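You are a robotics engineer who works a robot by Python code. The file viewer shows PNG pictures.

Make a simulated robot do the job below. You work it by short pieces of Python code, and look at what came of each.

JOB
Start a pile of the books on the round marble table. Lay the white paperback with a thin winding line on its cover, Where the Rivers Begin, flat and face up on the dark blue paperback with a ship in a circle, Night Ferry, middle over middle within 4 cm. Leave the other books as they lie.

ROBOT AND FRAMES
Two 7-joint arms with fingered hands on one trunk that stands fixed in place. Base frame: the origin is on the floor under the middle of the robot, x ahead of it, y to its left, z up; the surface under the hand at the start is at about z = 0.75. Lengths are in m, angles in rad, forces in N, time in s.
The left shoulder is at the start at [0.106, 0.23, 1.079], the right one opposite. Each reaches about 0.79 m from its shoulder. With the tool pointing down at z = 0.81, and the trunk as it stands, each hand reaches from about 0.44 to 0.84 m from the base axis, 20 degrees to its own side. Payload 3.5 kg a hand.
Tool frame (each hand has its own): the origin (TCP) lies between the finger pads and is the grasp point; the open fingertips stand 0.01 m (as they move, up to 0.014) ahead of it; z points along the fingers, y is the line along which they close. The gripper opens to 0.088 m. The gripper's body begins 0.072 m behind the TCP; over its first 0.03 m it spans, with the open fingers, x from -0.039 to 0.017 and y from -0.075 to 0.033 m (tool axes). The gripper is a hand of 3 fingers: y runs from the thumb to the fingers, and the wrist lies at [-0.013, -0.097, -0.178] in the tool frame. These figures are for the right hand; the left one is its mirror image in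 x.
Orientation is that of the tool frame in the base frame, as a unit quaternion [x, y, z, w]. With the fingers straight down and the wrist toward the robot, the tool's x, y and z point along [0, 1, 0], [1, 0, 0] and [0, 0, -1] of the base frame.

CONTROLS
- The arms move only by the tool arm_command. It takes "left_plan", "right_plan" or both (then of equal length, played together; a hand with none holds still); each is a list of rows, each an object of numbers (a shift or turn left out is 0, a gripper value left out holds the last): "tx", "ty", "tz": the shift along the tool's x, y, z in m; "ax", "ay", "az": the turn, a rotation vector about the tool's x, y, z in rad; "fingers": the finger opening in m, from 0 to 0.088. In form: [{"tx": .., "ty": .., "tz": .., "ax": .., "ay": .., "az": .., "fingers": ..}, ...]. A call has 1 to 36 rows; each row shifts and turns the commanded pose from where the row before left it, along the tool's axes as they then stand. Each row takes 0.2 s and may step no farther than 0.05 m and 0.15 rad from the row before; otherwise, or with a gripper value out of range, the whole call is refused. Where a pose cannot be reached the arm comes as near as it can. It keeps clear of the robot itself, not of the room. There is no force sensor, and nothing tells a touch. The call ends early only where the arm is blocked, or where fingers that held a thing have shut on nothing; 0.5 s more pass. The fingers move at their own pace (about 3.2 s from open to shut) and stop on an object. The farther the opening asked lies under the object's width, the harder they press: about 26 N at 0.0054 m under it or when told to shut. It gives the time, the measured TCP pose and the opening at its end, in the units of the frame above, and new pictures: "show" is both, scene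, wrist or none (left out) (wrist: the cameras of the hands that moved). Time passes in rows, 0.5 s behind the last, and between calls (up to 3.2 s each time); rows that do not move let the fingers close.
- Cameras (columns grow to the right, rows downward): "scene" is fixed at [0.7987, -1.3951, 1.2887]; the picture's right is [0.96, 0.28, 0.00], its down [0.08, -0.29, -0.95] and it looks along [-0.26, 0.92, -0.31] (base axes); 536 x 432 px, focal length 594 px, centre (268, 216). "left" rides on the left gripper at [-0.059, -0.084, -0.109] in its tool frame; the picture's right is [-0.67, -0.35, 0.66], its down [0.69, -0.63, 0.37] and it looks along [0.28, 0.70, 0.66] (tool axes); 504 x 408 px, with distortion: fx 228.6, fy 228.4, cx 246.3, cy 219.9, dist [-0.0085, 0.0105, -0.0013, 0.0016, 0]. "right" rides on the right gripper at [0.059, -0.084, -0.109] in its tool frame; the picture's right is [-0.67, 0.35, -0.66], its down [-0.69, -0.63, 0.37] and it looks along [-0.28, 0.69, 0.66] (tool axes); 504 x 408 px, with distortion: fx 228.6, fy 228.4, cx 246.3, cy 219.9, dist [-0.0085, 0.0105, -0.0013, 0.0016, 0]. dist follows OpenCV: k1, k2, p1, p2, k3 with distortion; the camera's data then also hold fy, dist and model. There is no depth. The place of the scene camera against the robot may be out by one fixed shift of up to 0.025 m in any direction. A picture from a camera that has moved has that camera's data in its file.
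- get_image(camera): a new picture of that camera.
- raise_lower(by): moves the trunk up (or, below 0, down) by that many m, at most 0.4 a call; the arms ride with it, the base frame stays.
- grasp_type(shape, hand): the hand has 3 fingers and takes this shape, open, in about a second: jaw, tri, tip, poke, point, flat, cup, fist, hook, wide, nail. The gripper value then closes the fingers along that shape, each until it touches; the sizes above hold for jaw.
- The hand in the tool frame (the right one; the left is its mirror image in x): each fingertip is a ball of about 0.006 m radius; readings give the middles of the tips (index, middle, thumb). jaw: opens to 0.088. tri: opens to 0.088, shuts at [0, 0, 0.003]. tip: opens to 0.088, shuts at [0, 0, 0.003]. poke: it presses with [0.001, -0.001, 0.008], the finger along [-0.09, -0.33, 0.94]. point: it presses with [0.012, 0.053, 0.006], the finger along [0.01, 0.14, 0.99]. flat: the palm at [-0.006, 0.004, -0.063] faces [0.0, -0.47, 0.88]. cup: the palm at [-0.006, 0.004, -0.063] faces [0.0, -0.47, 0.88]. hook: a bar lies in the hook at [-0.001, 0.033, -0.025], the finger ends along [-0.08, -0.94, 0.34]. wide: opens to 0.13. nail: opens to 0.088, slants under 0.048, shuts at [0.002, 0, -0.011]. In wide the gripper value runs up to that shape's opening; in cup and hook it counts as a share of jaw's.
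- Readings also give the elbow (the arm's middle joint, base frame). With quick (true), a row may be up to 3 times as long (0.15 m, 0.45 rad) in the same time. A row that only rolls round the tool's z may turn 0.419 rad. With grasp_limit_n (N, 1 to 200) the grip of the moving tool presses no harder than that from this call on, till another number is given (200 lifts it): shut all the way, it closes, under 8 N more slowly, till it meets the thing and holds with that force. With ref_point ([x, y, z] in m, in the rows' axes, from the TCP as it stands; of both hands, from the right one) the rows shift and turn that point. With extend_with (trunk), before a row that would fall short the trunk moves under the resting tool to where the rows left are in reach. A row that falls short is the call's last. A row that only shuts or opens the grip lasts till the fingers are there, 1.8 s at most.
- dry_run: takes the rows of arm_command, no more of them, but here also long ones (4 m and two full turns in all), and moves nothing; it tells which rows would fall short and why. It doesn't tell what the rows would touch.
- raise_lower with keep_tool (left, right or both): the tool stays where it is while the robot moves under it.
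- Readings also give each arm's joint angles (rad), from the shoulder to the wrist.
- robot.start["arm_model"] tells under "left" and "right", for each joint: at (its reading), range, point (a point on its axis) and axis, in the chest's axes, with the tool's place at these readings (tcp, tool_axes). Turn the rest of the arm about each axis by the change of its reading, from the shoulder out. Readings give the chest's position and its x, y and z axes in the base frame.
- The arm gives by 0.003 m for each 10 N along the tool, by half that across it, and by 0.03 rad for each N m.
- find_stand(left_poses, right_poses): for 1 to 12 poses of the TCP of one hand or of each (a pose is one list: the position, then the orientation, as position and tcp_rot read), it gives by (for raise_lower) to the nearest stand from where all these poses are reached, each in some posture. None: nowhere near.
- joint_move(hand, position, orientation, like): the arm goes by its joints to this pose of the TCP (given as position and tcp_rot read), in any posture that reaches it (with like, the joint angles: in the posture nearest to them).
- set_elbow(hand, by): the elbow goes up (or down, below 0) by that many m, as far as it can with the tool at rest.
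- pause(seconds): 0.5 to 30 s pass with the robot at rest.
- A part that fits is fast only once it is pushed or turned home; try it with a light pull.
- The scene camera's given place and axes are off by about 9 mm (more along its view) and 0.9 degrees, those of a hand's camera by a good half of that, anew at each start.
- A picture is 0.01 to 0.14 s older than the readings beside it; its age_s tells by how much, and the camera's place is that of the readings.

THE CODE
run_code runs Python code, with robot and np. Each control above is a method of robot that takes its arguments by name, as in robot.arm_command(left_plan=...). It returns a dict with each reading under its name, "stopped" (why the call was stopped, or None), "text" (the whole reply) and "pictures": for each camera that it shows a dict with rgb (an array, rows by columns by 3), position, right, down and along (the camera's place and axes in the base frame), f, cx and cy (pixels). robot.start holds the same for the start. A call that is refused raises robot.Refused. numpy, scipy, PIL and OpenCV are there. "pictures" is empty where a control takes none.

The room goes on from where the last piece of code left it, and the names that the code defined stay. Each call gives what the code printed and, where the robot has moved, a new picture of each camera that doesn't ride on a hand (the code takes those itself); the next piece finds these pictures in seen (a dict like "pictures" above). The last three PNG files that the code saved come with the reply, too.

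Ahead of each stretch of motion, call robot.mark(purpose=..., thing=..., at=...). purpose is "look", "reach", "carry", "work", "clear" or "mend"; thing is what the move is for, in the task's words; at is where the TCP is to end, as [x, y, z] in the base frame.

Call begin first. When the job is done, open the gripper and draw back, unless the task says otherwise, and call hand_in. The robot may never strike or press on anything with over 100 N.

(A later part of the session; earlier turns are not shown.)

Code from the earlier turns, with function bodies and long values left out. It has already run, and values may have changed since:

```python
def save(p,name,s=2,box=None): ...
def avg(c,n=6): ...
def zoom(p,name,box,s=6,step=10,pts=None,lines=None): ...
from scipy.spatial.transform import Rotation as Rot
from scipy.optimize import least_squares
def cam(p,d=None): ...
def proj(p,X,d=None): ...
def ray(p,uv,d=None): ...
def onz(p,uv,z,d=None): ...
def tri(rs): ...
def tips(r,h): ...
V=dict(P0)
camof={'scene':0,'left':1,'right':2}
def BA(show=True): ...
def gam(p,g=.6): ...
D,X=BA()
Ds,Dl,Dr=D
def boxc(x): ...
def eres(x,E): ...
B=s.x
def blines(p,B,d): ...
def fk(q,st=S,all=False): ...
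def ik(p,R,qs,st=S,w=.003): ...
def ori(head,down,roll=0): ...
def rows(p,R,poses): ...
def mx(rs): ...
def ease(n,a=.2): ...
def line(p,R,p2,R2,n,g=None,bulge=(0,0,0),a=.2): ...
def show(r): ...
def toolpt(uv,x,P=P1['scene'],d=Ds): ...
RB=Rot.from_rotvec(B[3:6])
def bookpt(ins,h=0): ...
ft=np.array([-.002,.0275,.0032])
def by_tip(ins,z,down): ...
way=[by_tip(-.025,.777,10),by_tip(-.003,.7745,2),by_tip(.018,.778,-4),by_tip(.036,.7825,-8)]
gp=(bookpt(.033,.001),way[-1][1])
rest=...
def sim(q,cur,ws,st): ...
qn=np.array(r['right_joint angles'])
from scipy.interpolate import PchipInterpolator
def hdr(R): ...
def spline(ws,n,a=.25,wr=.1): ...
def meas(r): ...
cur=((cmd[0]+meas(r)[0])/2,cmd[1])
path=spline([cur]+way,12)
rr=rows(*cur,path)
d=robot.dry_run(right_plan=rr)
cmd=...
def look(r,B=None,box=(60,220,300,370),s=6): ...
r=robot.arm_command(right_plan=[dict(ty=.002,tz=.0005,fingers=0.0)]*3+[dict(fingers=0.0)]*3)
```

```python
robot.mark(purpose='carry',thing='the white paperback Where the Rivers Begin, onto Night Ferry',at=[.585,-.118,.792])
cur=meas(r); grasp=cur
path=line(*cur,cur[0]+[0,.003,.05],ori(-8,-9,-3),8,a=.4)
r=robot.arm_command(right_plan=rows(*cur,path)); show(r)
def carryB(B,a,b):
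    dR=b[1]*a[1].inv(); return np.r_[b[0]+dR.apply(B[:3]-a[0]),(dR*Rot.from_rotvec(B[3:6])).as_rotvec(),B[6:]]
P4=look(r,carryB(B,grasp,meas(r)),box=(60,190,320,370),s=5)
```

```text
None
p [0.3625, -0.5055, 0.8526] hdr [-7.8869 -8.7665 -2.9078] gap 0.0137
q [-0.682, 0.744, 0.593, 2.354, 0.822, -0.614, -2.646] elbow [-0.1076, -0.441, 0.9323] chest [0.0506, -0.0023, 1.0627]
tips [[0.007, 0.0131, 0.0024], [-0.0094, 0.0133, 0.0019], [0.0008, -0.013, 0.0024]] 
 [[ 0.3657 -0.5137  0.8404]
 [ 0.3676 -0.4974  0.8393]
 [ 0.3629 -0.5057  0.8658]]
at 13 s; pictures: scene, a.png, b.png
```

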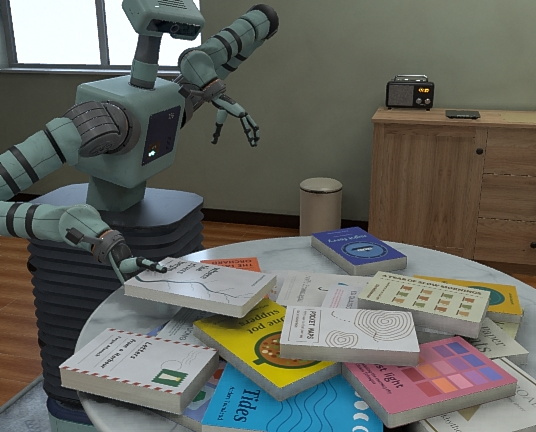

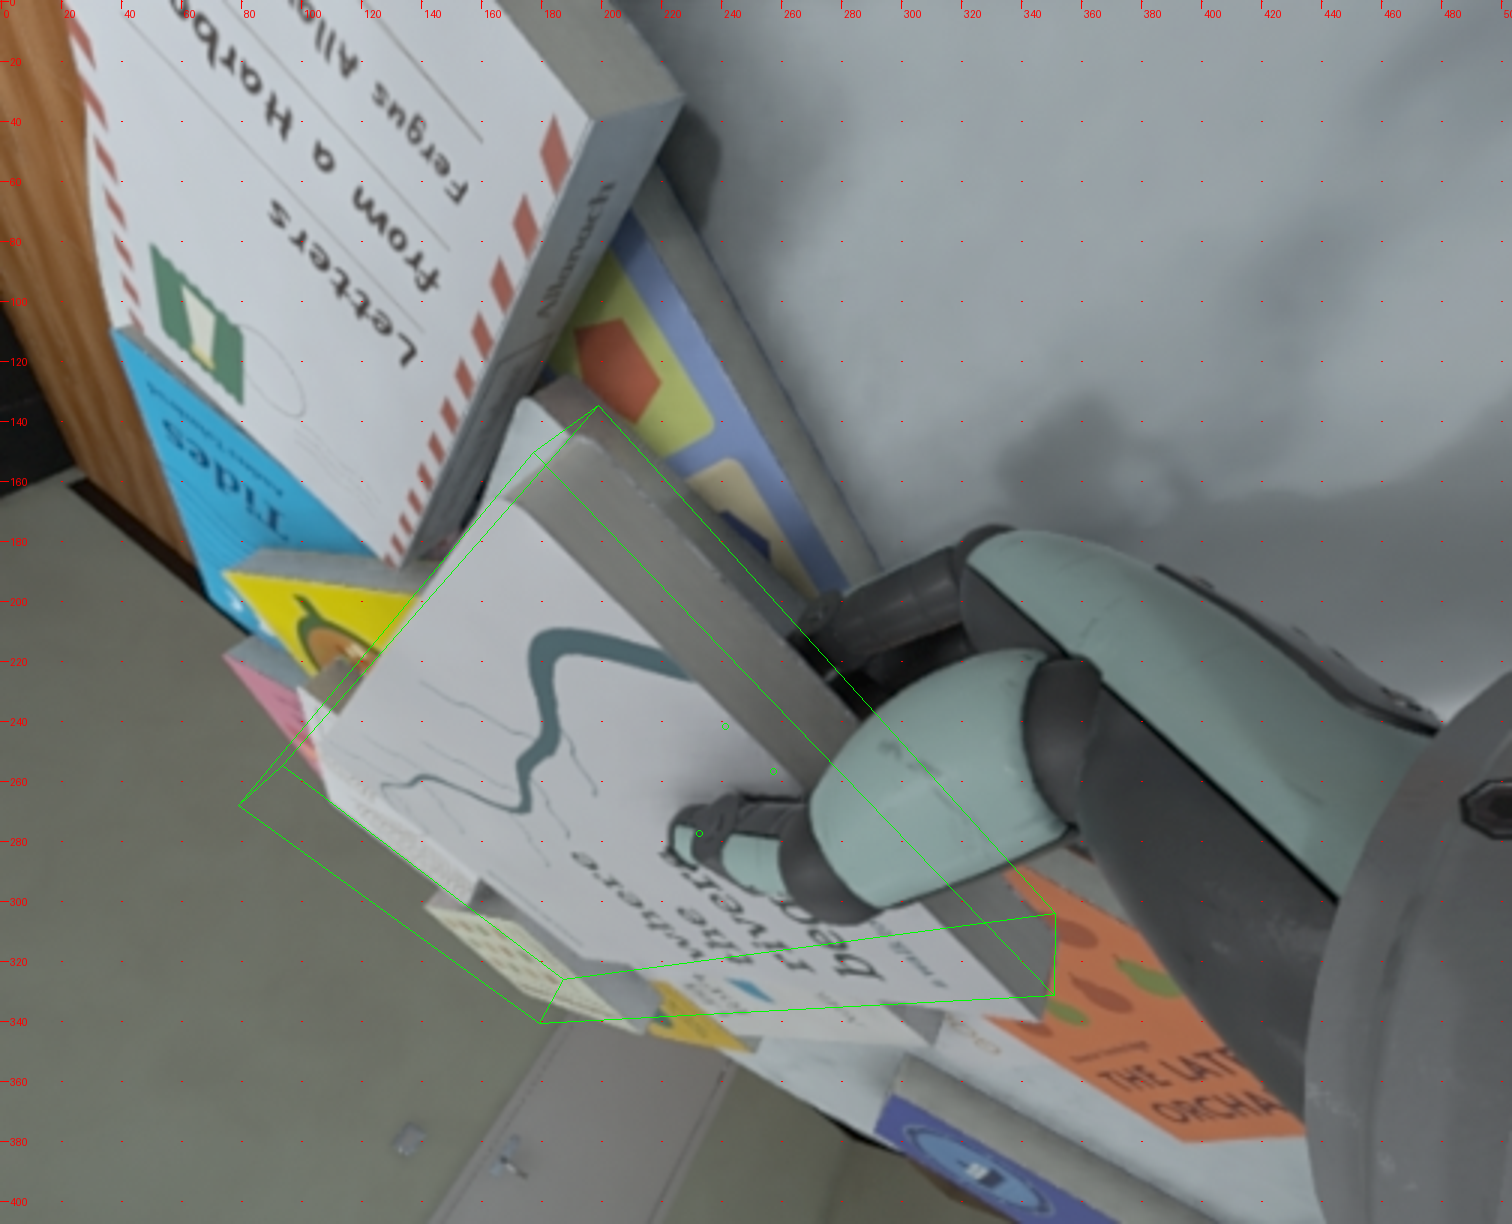

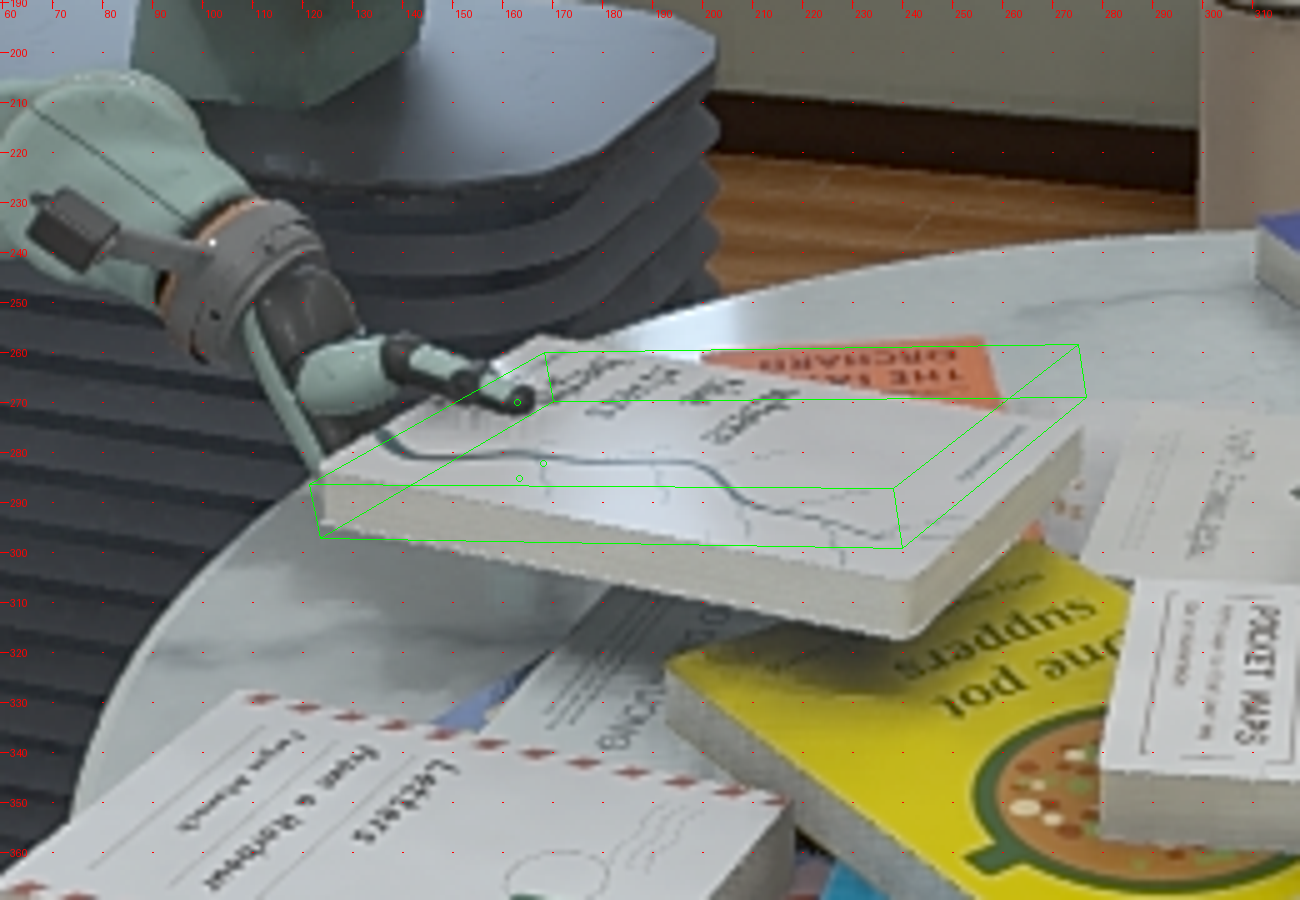

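```python
def fitB(P,E,B0):
    def f(x):
        C=boxc(np.r_[x,B0[6:]]); o=[]
        for (i,j),c,uv in E:
            t,v=ray(P[c],uv,D[camof[c]]); n=np.cross(C[i]-t,C[j]-t); n/=np.linalg.norm(n); o.append(n@v*P[c]['f']*(1 if c=='scene' else .5))
        return np.array(o)
    s=least_squares(f,B0[:6],x_scale=.01); print('res',s.fun.round(1)); Bn=np.r_[s.x,B0[6:]]
    print('centre',Bn[:3],'hdr',Rot.from_rotvec(Bn[3:6]).as_euler('ZYX',degrees=True)); return Bn
B[7]=.142
E4=[((0,1),'scene',(167,257.2)),((0,1),'scene',(275,273.7)),((3,2),'scene',(126,284.3)),((3,2),'scene',(237,305)),((1,2),'scene',(275,274)),((1,2),'scene',(243,303)),((0,3),'scene',(135,275.5)),((7,6),'scene',(237,317)),
((0,3),'right',(174,167.5)),((0,3),'right',(347,340)),((0,3),'right',(231,225)),((3,2),'right',(140,198)),((3,2),'right',(113,238))]
B4=fitB(P4,E4,carryB(B,grasp,meas(r))); m4=meas(r)
print('tips in book',Rot.from_rotvec(B4[3:6]).inv().apply(tips(r,'right')-B4[:3]))
NC=np.mean([X[n] for n in['N_TL','N_TR','N_BR','N_BL']],0); u=X['N_TL']-X['N_TR']+X['N_BL']-X['N_BR']; u[2]=0; u/=np.linalg.norm(u); H=np.degrees(np.arctan2(u[1],u[0])); print(NC,u,H)
above=(NC-u*.086+[0,0,.065],ori(H,-6,0)); print(above[0])
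cur=meas(r)
ws=[cur,(np.array([.385,-.455,.878]),ori(-3,-9,-1)),(np.array([.47,-.3,.885]),ori(16,-9,0)),(np.array([.555,-.165,.868]),ori(32,-8,0)),above]
path=spline(ws,24,a=.3); rr=rows(*cur,path); print(mx(rr)); print(robot.dry_run(right_plan=rr)['text'])
q=np.array(r['right_joint angles'])
for p,R in path:
    q,e=ik(p,R,q,r); el=fk(q,r,True)[2][3]; print(p,q.round(2),el,round(np.hypot(el[0]-.659,el[1]+.406)-.47,3))
```

```text
res [ 0.7 -0.2  0.3  0.3  0.6  0.9 -0.4  0.8 -0.5  0.1 -0.5 -0.5 -0.3]
centre [ 0.4375 -0.5175  0.8536] hdr [-7.3957 -0.3632 -2.1778]
tips in book [[-0.0718 -0.005  -0.013 ]
 [-0.072   0.0114 -0.0134]
 [-0.0755  0.0016  0.0128]]
[ 0.6508 -0.0679  0.7809] [0.7966 0.6045 0.    ] 37.19217267083889
[ 0.5823 -0.1199  0.8459]
(np.float64(0.024592683606509777), np.float64(0.04814136973932337), 24)
every row is in reach
right fingertips at the last pose, as now bent (base frame): [[0.591, -0.124, 0.833], [0.581, -0.111, 0.833], [0.585, -0.12, 0.859]]
[ 0.3643 -0.5011  0.8554] [-0.68  0.76  0.6   2.36  0.84 -0.63 -2.63] [-0.1091 -0.4459  0.9342] 0.299
[ 0.3674 -0.494   0.8601] [-0.68  0.77  0.61  2.38  0.85 -0.65 -2.62] [-0.107  -0.4479  0.9346] 0.297
[ 0.3717 -0.484   0.8665] [-0.67  0.78  0.61  2.41  0.86 -0.67 -2.59] [-0.1036 -0.451   0.935 ] 0.294
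[ 0.3774 -0.4712  0.8734] [-0.65  0.8   0.61  2.44  0.87 -0.7  -2.56] [-0.0983 -0.4552  0.9345] 0.289
[ 0.3848 -0.4553  0.878 ] [-0.63  0.81  0.59  2.46  0.87 -0.74 -2.54] [-0.0904 -0.4597  0.9313] 0.281
[ 0.3942 -0.4363  0.8797] [-0.58  0.83  0.56  2.48  0.86 -0.78 -2.51] [-0.0792 -0.4644  0.9252] 0.271
[ 0.4051 -0.4153  0.8813] [-0.53  0.85  0.51  2.5   0.86 -0.82 -2.48] [-0.0646 -0.4703  0.9187] 0.256
[ 0.4165 -0.394   0.8826] [-0.48  0.91  0.46  2.51  0.83 -0.84 -2.43] [-0.0471 -0.4809  0.9197] 0.24
[ 0.4283 -0.3725  0.8836] [-0.46  1.05  0.38  2.51  0.71 -0.79 -2.26] [-0.0229 -0.504   0.9452] 0.219
[ 0.4403 -0.3511  0.8843] [-0.39  1.13  0.3   2.51  0.67 -0.8  -2.18] [ 0.0017 -0.5147  0.9512] 0.196
[ 0.4526 -0.3298  0.8848] [-0.29  1.15  0.22  2.51  0.67 -0.84 -2.17] [ 0.0252 -0.5185  0.9456] 0.174
[ 0.4649 -0.3088  0.885 ] [-0.17  1.17  0.13  2.5   0.69 -0.87 -2.16] [ 0.0493 -0.5202  0.9393] 0.15
[ 0.4772 -0.288   0.8848] [-0.05  1.17  0.03  2.48  0.7  -0.9  -2.16] [ 0.0735 -0.5193  0.9317] 0.126
[ 0.4899 -0.2672  0.8838] [ 0.06  1.16 -0.06  2.46  0.72 -0.93 -2.18] [ 0.0977 -0.5158  0.923 ] 0.102
[ 0.503  -0.2466  0.882 ] [ 0.18  1.14 -0.15  2.42  0.75 -0.95 -2.2 ] [ 0.1213 -0.5099  0.9139] 0.078
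[ 0.5162 -0.2261  0.8794] [ 0.28  1.11 -0.24  2.39  0.77 -0.97 -2.23] [ 0.1439 -0.502   0.905 ] 0.054
[ 0.5293 -0.2058  0.8762] [ 0.38  1.07 -0.31  2.34  0.79 -0.98 -2.27] [ 0.1654 -0.4925  0.8971] 0.031
[ 0.5421 -0.1857  0.8724] [ 0.46  1.03 -0.38  2.29  0.81 -0.98 -2.31] [ 0.1856 -0.4819  0.8904] 0.009
[ 0.5534 -0.1675  0.8686] [ 0.53  0.99 -0.43  2.24  0.83 -0.98 -2.34] [ 0.2029 -0.4716  0.8855] -0.009
[ 0.5627 -0.1524  0.8639] [ 0.58  0.96 -0.48  2.19  0.84 -0.98 -2.38] [ 0.2166 -0.4624  0.8821] -0.024
[ 0.5701 -0.1402  0.8579] [ 0.63  0.93 -0.51  2.15  0.86 -0.97 -2.41] [ 0.2272 -0.4545  0.8795] -0.036
[ 0.5758 -0.1308  0.8525] [ 0.66  0.91 -0.54  2.11  0.87 -0.97 -2.43] [ 0.2353 -0.4481  0.8777] -0.044
[ 0.5798 -0.124   0.8484] [ 0.68  0.89 -0.56  2.09  0.88 -0.96 -2.45] [ 0.2409 -0.4434  0.8766] -0.05
[ 0.5823 -0.1199  0.8459] [ 0.69  0.89 -0.57  2.07  0.88 -0.96 -2.46] [ 0.2443 -0.4405  0.876 ] -0.054
at 13 s; pictures: scene
```

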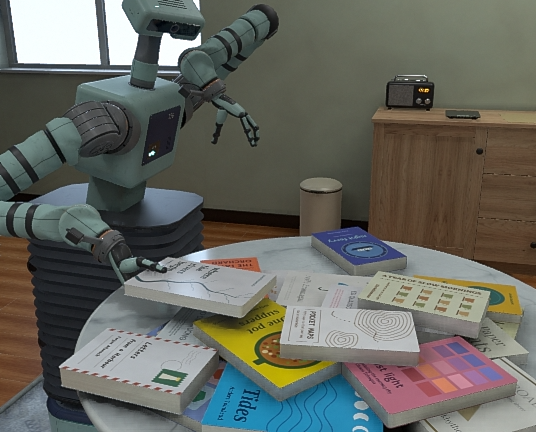

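```python
print('slow mornings',tri([ray(V['scene'],(378,270.5),Ds),ray(V['right'],(221,122),Dr)]))
print('pocket maps',tri([ray(V['scene'],(287,305.5),Ds),ray(V['right'],(250,214),Dr)]))
above=(NC-u*.086+[0,0,.055],ori(H,-7,0))
ws=[cur,(np.array([.40,-.46,.882]),ori(-3,-9,-1)),(np.array([.50,-.3,.89]),ori(16,-9,0)),(np.array([.565,-.165,.865]),ori(32,-8,0)),above]
path=spline(ws,24,a=.3); rr=rows(*cur,path); print(mx(rr)); print(robot.dry_run(right_plan=rr)['text'])
q=np.array(r['right_joint angles'])
for p,R in path:
    q,e=ik(p,R,q,r); el=fk(q,r,True)[2][3]; print(p,q.round(2),el,round(np.hypot(el[0]-.659,el[1]+.406)-.47,3))
```

```text
slow mornings (array([ 0.725 , -0.3504,  0.8399]), [np.float64(0.00044183388705340733), np.float64(0.00044183388705328834)])
pocket maps (array([ 0.5922, -0.5198,  0.8343]), [np.float64(0.001074465361906886), np.float64(0.001074465361906702)])
(np.float64(0.02516261403751935), np.float64(0.04643345790840919), 24)
every row is in reach
right fingertips at the last pose, as now bent (base frame): [[0.591, -0.124, 0.823], [0.582, -0.111, 0.823], [0.585, -0.121, 0.849]]
[ 0.3656 -0.502   0.8556] [-0.68  0.76  0.6   2.36  0.84 -0.63 -2.63] [-0.1078 -0.4468  0.9339] 0.298
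[ 0.3708 -0.4961  0.8608] [-0.67  0.78  0.61  2.37  0.85 -0.65 -2.61] [-0.1036 -0.4505  0.9339] 0.294
[ 0.3779 -0.4879  0.8677] [-0.65  0.8   0.61  2.39  0.86 -0.68 -2.58] [-0.0973 -0.4557  0.9339] 0.288
[ 0.3868 -0.477   0.8755] [-0.62  0.83  0.61  2.41  0.88 -0.72 -2.55] [-0.0886 -0.4622  0.9334] 0.28
[ 0.3976 -0.4632  0.8814] [-0.59  0.85  0.6   2.43  0.89 -0.76 -2.51] [-0.077  -0.469   0.9309] 0.269
[ 0.4101 -0.4461  0.8835] [-0.53  0.88  0.56  2.44  0.88 -0.8  -2.48] [-0.0624 -0.4753  0.9251] 0.255
[ 0.4237 -0.4264  0.8853] [-0.47  0.91  0.51  2.45  0.88 -0.84 -2.45] [-0.0448 -0.4818  0.9191] 0.238
[ 0.4373 -0.4059  0.8868] [-0.39  0.94  0.45  2.45  0.87 -0.88 -2.42] [-0.0256 -0.4877  0.9134] 0.219
[ 0.4507 -0.3848  0.888 ] [-0.32  0.96  0.39  2.45  0.87 -0.92 -2.4 ] [-0.0049 -0.4927  0.908 ] 0.2
[ 0.4638 -0.3634  0.8889] [-0.23  0.98  0.32  2.45  0.87 -0.95 -2.38] [ 0.0167 -0.4964  0.9028] 0.179
[ 0.4766 -0.3417  0.8895] [-0.14  1.    0.24  2.44  0.87 -0.98 -2.36] [ 0.0391 -0.4984  0.8976] 0.157
[ 0.4889 -0.3201  0.8899] [-0.05  1.01  0.16  2.43  0.87 -1.   -2.35] [ 0.0617 -0.4984  0.8923] 0.134
[ 0.5008 -0.2986  0.89  ] [ 0.04  1.01  0.09  2.41  0.88 -1.03 -2.35] [ 0.0839 -0.4963  0.8868] 0.112
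[ 0.5123 -0.2769  0.889 ] [ 0.13  1.    0.01  2.39  0.88 -1.05 -2.36] [ 0.1057 -0.4921  0.8808] 0.09
[ 0.5236 -0.2547  0.8865] [ 0.22  0.98 -0.07  2.36  0.89 -1.07 -2.38] [ 0.1268 -0.4856  0.8744] 0.068
[ 0.5346 -0.2324  0.8828] [ 0.3   0.95 -0.14  2.33  0.89 -1.08 -2.4 ] [ 0.1468 -0.4774  0.868 ] 0.047
[ 0.5451 -0.2102  0.8779] [ 0.37  0.92 -0.21  2.28  0.9  -1.08 -2.43] [ 0.1654 -0.4678  0.862 ] 0.027
[ 0.5549 -0.1885  0.8721] [ 0.44  0.88 -0.27  2.24  0.9  -1.07 -2.46] [ 0.1825 -0.4573  0.8567] 0.009
[ 0.5633 -0.1691  0.8663] [ 0.49  0.85 -0.32  2.19  0.9  -1.07 -2.5 ] [ 0.1967 -0.4474  0.8525] -0.006
[ 0.5698 -0.1533  0.8599] [ 0.53  0.82 -0.36  2.15  0.9  -1.05 -2.53] [ 0.2072 -0.4387  0.8491] -0.017
[ 0.5747 -0.1407  0.8519] [ 0.55  0.8  -0.4   2.12  0.9  -1.04 -2.56] [ 0.2144 -0.4312  0.8459] -0.025
[ 0.5783 -0.131   0.8447] [ 0.57  0.78 -0.42  2.08  0.9  -1.02 -2.59] [ 0.2195 -0.4252  0.8433] -0.03
[ 0.5808 -0.1241  0.8393] [ 0.59  0.76 -0.44  2.06  0.9  -1.01 -2.61] [ 0.223  -0.4209  0.8415] -0.034
[ 0.5823 -0.1199  0.8359] [ 0.59  0.75 -0.45  2.05  0.9  -1.   -2.62] [ 0.2251 -0.4183  0.8405] -0.036
at 13 s; pictures: scene
```

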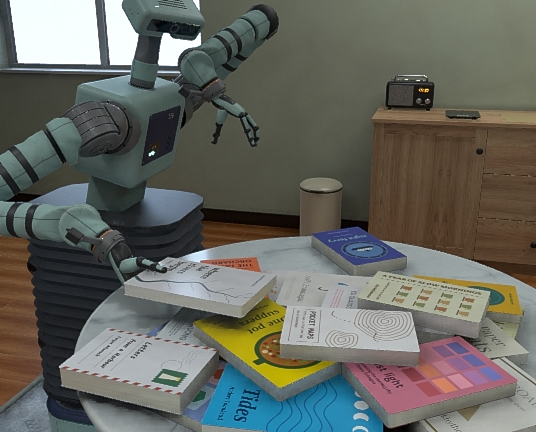

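```python
near=(np.array([.552,-.188,.876]),ori(30,-9,0))
ws=[cur,(np.array([.393,-.46,.882]),ori(-3,-9,-1)),(np.array([.49,-.305,.892]),ori(15,-9,0)),near]
path=spline(ws,20,a=.3); rr=rows(*cur,path); print(mx(rr)); d=robot.dry_run(right_plan=rr); print(d['text'])
if d['text'].startswith('every row'):
    r=robot.arm_command(right_plan=rr); show(r)
P5=look(r,carryB(B4,m4,meas(r)),box=(200,130,450,310),s=5)
```

```text
(np.float64(0.024739284072359268), np.float64(0.04683521424136386), 20)
every row is in reach
right fingertips at the last pose, as now bent (base frame): [[0.56, -0.192, 0.864], [0.552, -0.179, 0.864], [0.554, -0.189, 0.889]]
None
p [0.5529, -0.1881, 0.8774] hdr [29.7958 -9.0706 -0.2762] gap 0.0127
q [0.435, 0.923, -0.295, 2.255, 0.869, -1.028, -2.44] elbow [0.1831, -0.4672, 0.8654] chest [0.0519, -0.0025, 1.0621]
tips [[0.007, 0.0131, 0.0024], [-0.0081, 0.0143, 0.0031], [-0.0003, -0.0136, 0.0019]] 
 [[ 0.5603 -0.192   0.8649]
 [ 0.5535 -0.1785  0.8637]
 [ 0.5525 -0.1879  0.8911]]
at 17 s; pictures: scene, a.png, b.png
```

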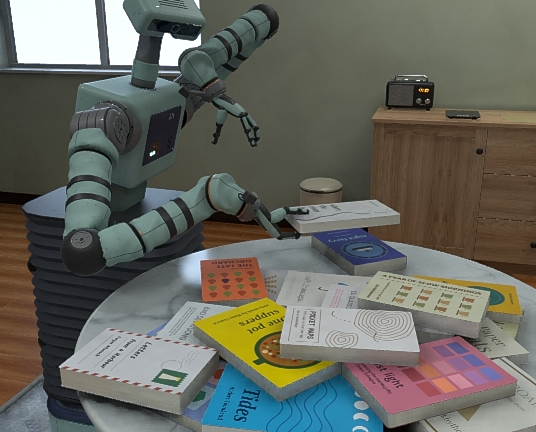

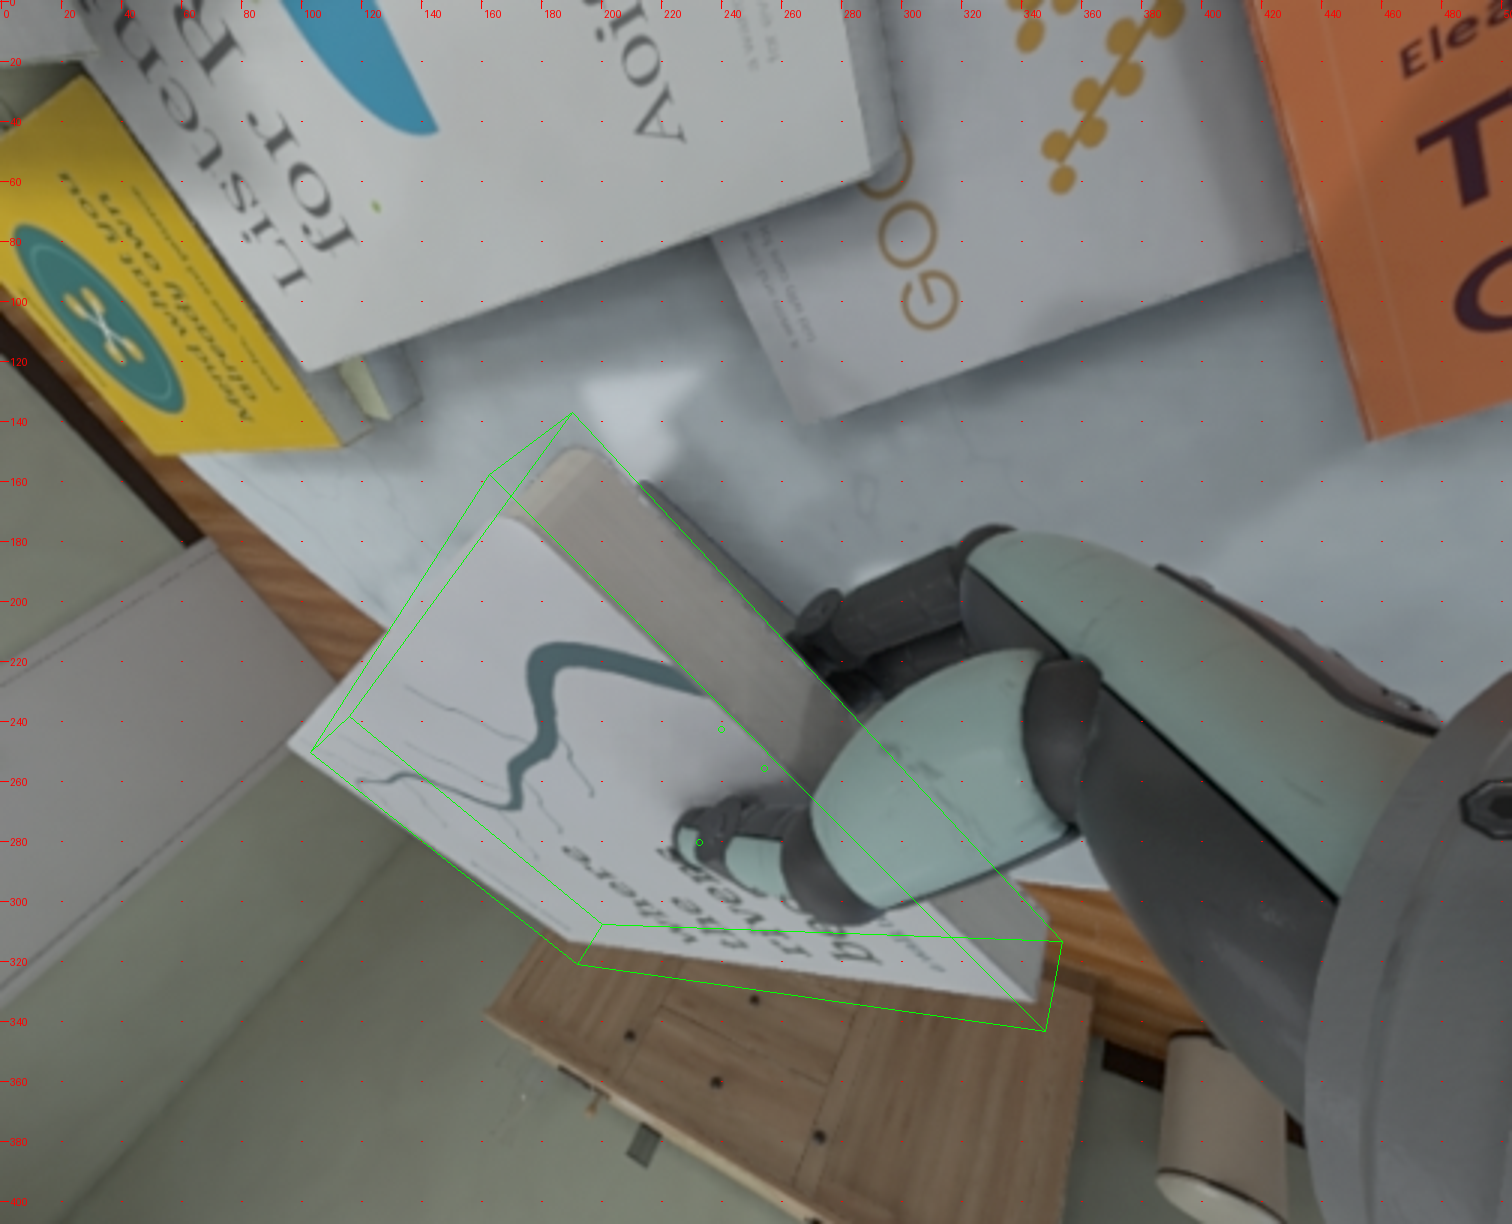

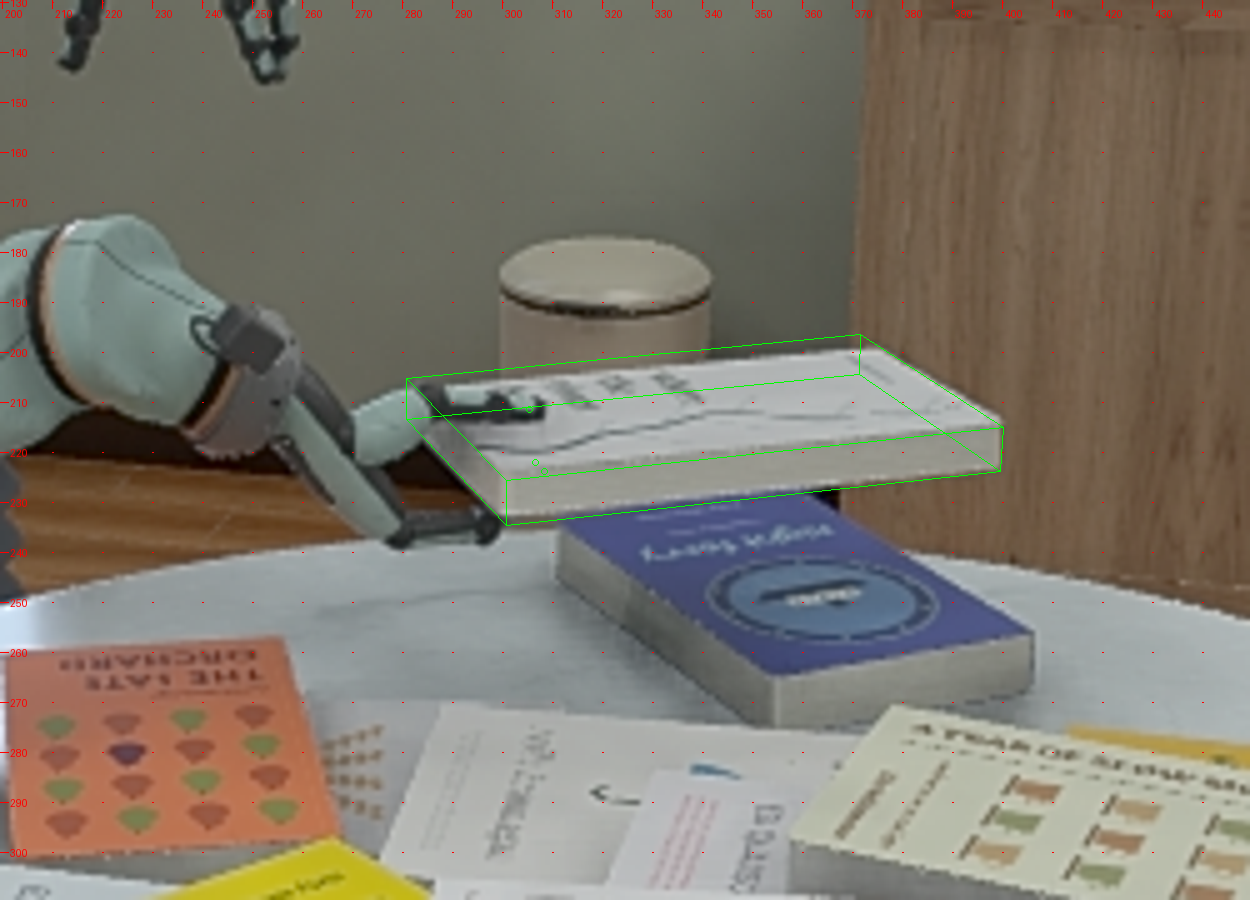

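```python
E5=[((0,1),'scene',(300,204.8)),((0,1),'scene',(373,199)),((3,2),'scene',(305,224.3)),((3,2),'scene',(397,214.8)),((1,2),'scene',(376,199.5)),((1,2),'scene',(399,213)),((7,6),'scene',(303,235)),((7,6),'scene',(397,224.5)),
((0,3),'right',(175,173.5)),((0,3),'right',(344,333.3)),((0,3),'right',(235,231)),((3,2),'right',(150,187)),((3,2),'right',(96,246)),((0,1),'right',(344,333.3)),((0,1),'right',(187,313)),((1,2),'right',(187,313)),((1,2),'right',(97,249))]
B5=fitB(P5,E5,carryB(B4,m4,meas(r))); m5=meas(r)
print('tips in book',Rot.from_rotvec(B5[3:6]).inv().apply(tips(r,'right')-B5[:3]))
print('ferry bottom corner',onz(P5['right'],(214.5,159.5),.7505,Dr),X['N_TRb'],'orchard',onz(P5['right'],(457,146.5),.7857,Dr),X['O_1'])
dy=Rot.from_rotvec(B5[3:6]).as_euler('ZYX',degrees=True)[0]-hdr(m5[1])[0]; Ht=H-dy; print(dy,Ht)
xy=NC-u*.082; 
def at(z,back=0): return np.array([xy[0],xy[1],z])-u*back
print(carryB(B5,m5,(at(.81),ori(Ht,-9,0)))[:3]-NC)
cur=meas(r)
ws=[cur,(at(.835)+[-.003,-.006,0],ori(Ht-.5,-7,0)),(at(.809),ori(Ht,-2,0)),(at(.7935),ori(Ht,11,0))]
path=spline(ws,18,a=.4); rr=rows(*cur,path); print(mx(rr)); d=robot.dry_run(right_plan=rr); print(d['text'])
q=np.array(r['right_joint angles'])
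for p,R in path:
    q,e=ik(p,R,q,r); el=fk(q,r,True)[2][3]; print(p,hdr(R).round(1),q.round(2),el,'pip',(p+R.apply([0,.041,-.031]))[2].round(4),'bookmin',boxc(carryB(B5,m5,(p,R)))[:,2].min().round(3))
print(proj(P5['scene'],[r['right_elbow'],np.array(r['right_elbow'])-[0,0,.05]],Ds))
```

```text
res [-1.2 -0.3 -0.2 -0.5  0.3  0.   1.2  0.4 -0.3  0.6 -0.2 -0.3  0.6  0.1
  0.4  0.1 -0. ]
centre [ 0.6242 -0.151   0.8765] hdr [28.0565 -1.29   -2.6427]
tips in book [[-0.076  -0.0056 -0.0101]
 [-0.0756  0.0095 -0.0106]
 [-0.0803  0.0004  0.0165]]
ferry bottom corner [ 0.6626 -0.1917  0.7505] [ 0.6653 -0.1938  0.7508] orchard [ 0.4488 -0.2161  0.7857] [ 0.4488 -0.218   0.7857]
-1.7393314101907116 38.9315040810296
[-0.0008 -0.0016  0.028 ]
(np.float64(0.011511072909087271), np.float64(0.05693262022359964), 18)
every row is in reach
right fingertips at the last pose, as now bent (base frame): [[0.59, -0.123, 0.779], [0.581, -0.111, 0.778], [0.589, -0.115, 0.805]]
[ 0.5542 -0.1853  0.8769] [30.2 -9.1 -0.3] [ 0.45  0.93 -0.3   2.25  0.88 -1.03 -2.44] [ 0.1866 -0.4651  0.8665] pip 0.8315 bookmin 0.86
[ 0.5562 -0.1808  0.876 ] [30.8 -9.1 -0.2] [ 0.47  0.92 -0.31  2.24  0.89 -1.03 -2.45] [ 0.1902 -0.4632  0.8658] pip 0.8306 bookmin 0.86
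[ 0.5589 -0.1748  0.8745] [31.7 -9.  -0.2] [ 0.48  0.91 -0.33  2.23  0.89 -1.02 -2.46] [ 0.1948 -0.4605  0.8649] pip 0.8291 bookmin 0.858
[ 0.5622 -0.1675  0.8721] [32.7 -9.  -0.2] [ 0.5   0.9  -0.35  2.21  0.9  -1.01 -2.48] [ 0.2003 -0.457   0.8637] pip 0.8268 bookmin 0.856
[ 0.5659 -0.1593  0.8687] [33.8 -8.9 -0.1] [ 0.53  0.89 -0.37  2.18  0.9  -1.   -2.5 ] [ 0.2062 -0.4529  0.8623] pip 0.8234 bookmin 0.853
[ 0.5699 -0.1505  0.864 ] [35.  -8.7 -0.1] [ 0.55  0.87 -0.4   2.16  0.91 -0.99 -2.53] [ 0.2123 -0.4483  0.8606] pip 0.8188 bookmin 0.848
[ 0.5738 -0.142   0.8581] [36.2 -8.4 -0.1] [ 0.57  0.86 -0.42  2.13  0.92 -0.98 -2.56] [ 0.2179 -0.4435  0.8588] pip 0.813 bookmin 0.842
[ 0.5771 -0.1348  0.8516] [37.1 -8.1 -0. ] [ 0.59  0.84 -0.44  2.1   0.92 -0.96 -2.58] [ 0.2225 -0.4391  0.857 ] pip 0.8066 bookmin 0.836
[ 0.5798 -0.129   0.8446] [37.8 -7.6 -0. ] [ 0.6   0.83 -0.46  2.07  0.92 -0.95 -2.6 ] [ 0.2259 -0.4351  0.8551] pip 0.7998 bookmin 0.829
[ 0.5819 -0.1245  0.8373] [38.3 -7.2 -0. ] [ 0.61  0.82 -0.48  2.05  0.92 -0.95 -2.62] [ 0.2283 -0.4316  0.8532] pip 0.7927 bookmin 0.82
[ 0.5836 -0.1211  0.8286] [38.6 -6.3 -0. ] [ 0.62  0.8  -0.5   2.03  0.92 -0.94 -2.63] [ 0.2304 -0.4285  0.8515] pip 0.7845 bookmin 0.808
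[ 0.585  -0.1184  0.8175] [38.9 -4.3  0. ] [ 0.63  0.8  -0.52  2.    0.93 -0.97 -2.63] [ 0.2341 -0.4256  0.8513] pip 0.7743 bookmin 0.79
[ 0.5855 -0.1174  0.8088] [38.9 -1.9  0. ] [ 0.65  0.8  -0.54  1.99  0.95 -1.   -2.62] [ 0.2387 -0.4242  0.853 ] pip 0.7668 bookmin 0.774
[ 0.5855 -0.1174  0.8032] [38.9  1.   0. ] [ 0.67  0.8  -0.55  1.98  0.99 -1.06 -2.59] [ 0.245  -0.4239  0.8572] pip 0.7627 bookmin 0.758
[ 0.5855 -0.1174  0.7991] [38.9  4.3 -0. ] [ 0.71  0.81 -0.57  1.97  1.03 -1.13 -2.56] [ 0.2531 -0.4232  0.8628] pip 0.7605 bookmin 0.744
[ 0.5855 -0.1174  0.7963] [38.9  7.2  0. ] [ 0.74  0.82 -0.59  1.97  1.08 -1.19 -2.53] [ 0.2608 -0.4223  0.8684] pip 0.7595 bookmin 0.731
[ 0.5855 -0.1174  0.7945] [38.9  9.5 -0. ] [ 0.77  0.82 -0.61  1.96  1.12 -1.24 -2.51] [ 0.267  -0.4213  0.8729] pip 0.7592 bookmin 0.722
[ 0.5855 -0.1174  0.7935] [38.9 11.   0. ] [ 0.79  0.82 -0.62  1.95  1.14 -1.28 -2.49] [ 0.271  -0.4205  0.8758] pip 0.7592 bookmin 0.716
[[ 84.4314 252.5261]
 [ 86.9973 276.665 ]]
at 17 s; pictures: scene
```

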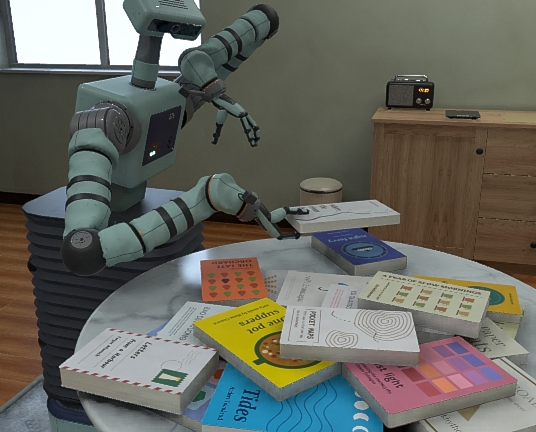

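```python
xy=NC-u*.084
ws=[cur,(at(.835)+[-.003,-.006,0],ori(Ht-.5,-7.5,1.5)),(at(.807),ori(Ht,-3,1)),(at(.794),ori(Ht,9,0))]
path=spline(ws,18,a=.4); rr=rows(*cur,path)
robot.mark(purpose='carry',thing='the white paperback Where the Rivers Begin, onto Night Ferry',at=[float(v) for v in at(.794)])
r=robot.arm_command(right_plan=rr); show(r)
Bt=np.r_[NC+[0,0,.00975],Rot.from_euler('z',H,degrees=True).as_rotvec(),B[6:]]
P6=look(r,Bt,box=(240,180,440,310),s=7)
PL=avg('left'); zoom(gam(PL,.75),'c.png',(200,90,440,260),6,pts=proj(PL,tips(r,'right'),Dl),lines=blines(PL,Bt,Dl))
```

```text
None
p [0.5831, -0.1178, 0.7935] hdr [38.9338  8.6295  0.3739] gap 0.0138
q [0.747, 0.831, -0.607, 1.965, 1.098, -1.204, -2.52] elbow [0.26, -0.4224, 0.8734] chest [0.052, -0.0021, 1.0618]
tips [[0.0004, 0.0147, 0.0025], [-0.0084, 0.015, 0.0051], [-0.0036, -0.0103, 0.0011]] 
 [[ 0.5835 -0.1179  0.7786]
 [ 0.5799 -0.1094  0.778 ]
 [ 0.5829 -0.1134  0.8035]]
at 21 s; pictures: scene, a.png, b.png, c.png
```

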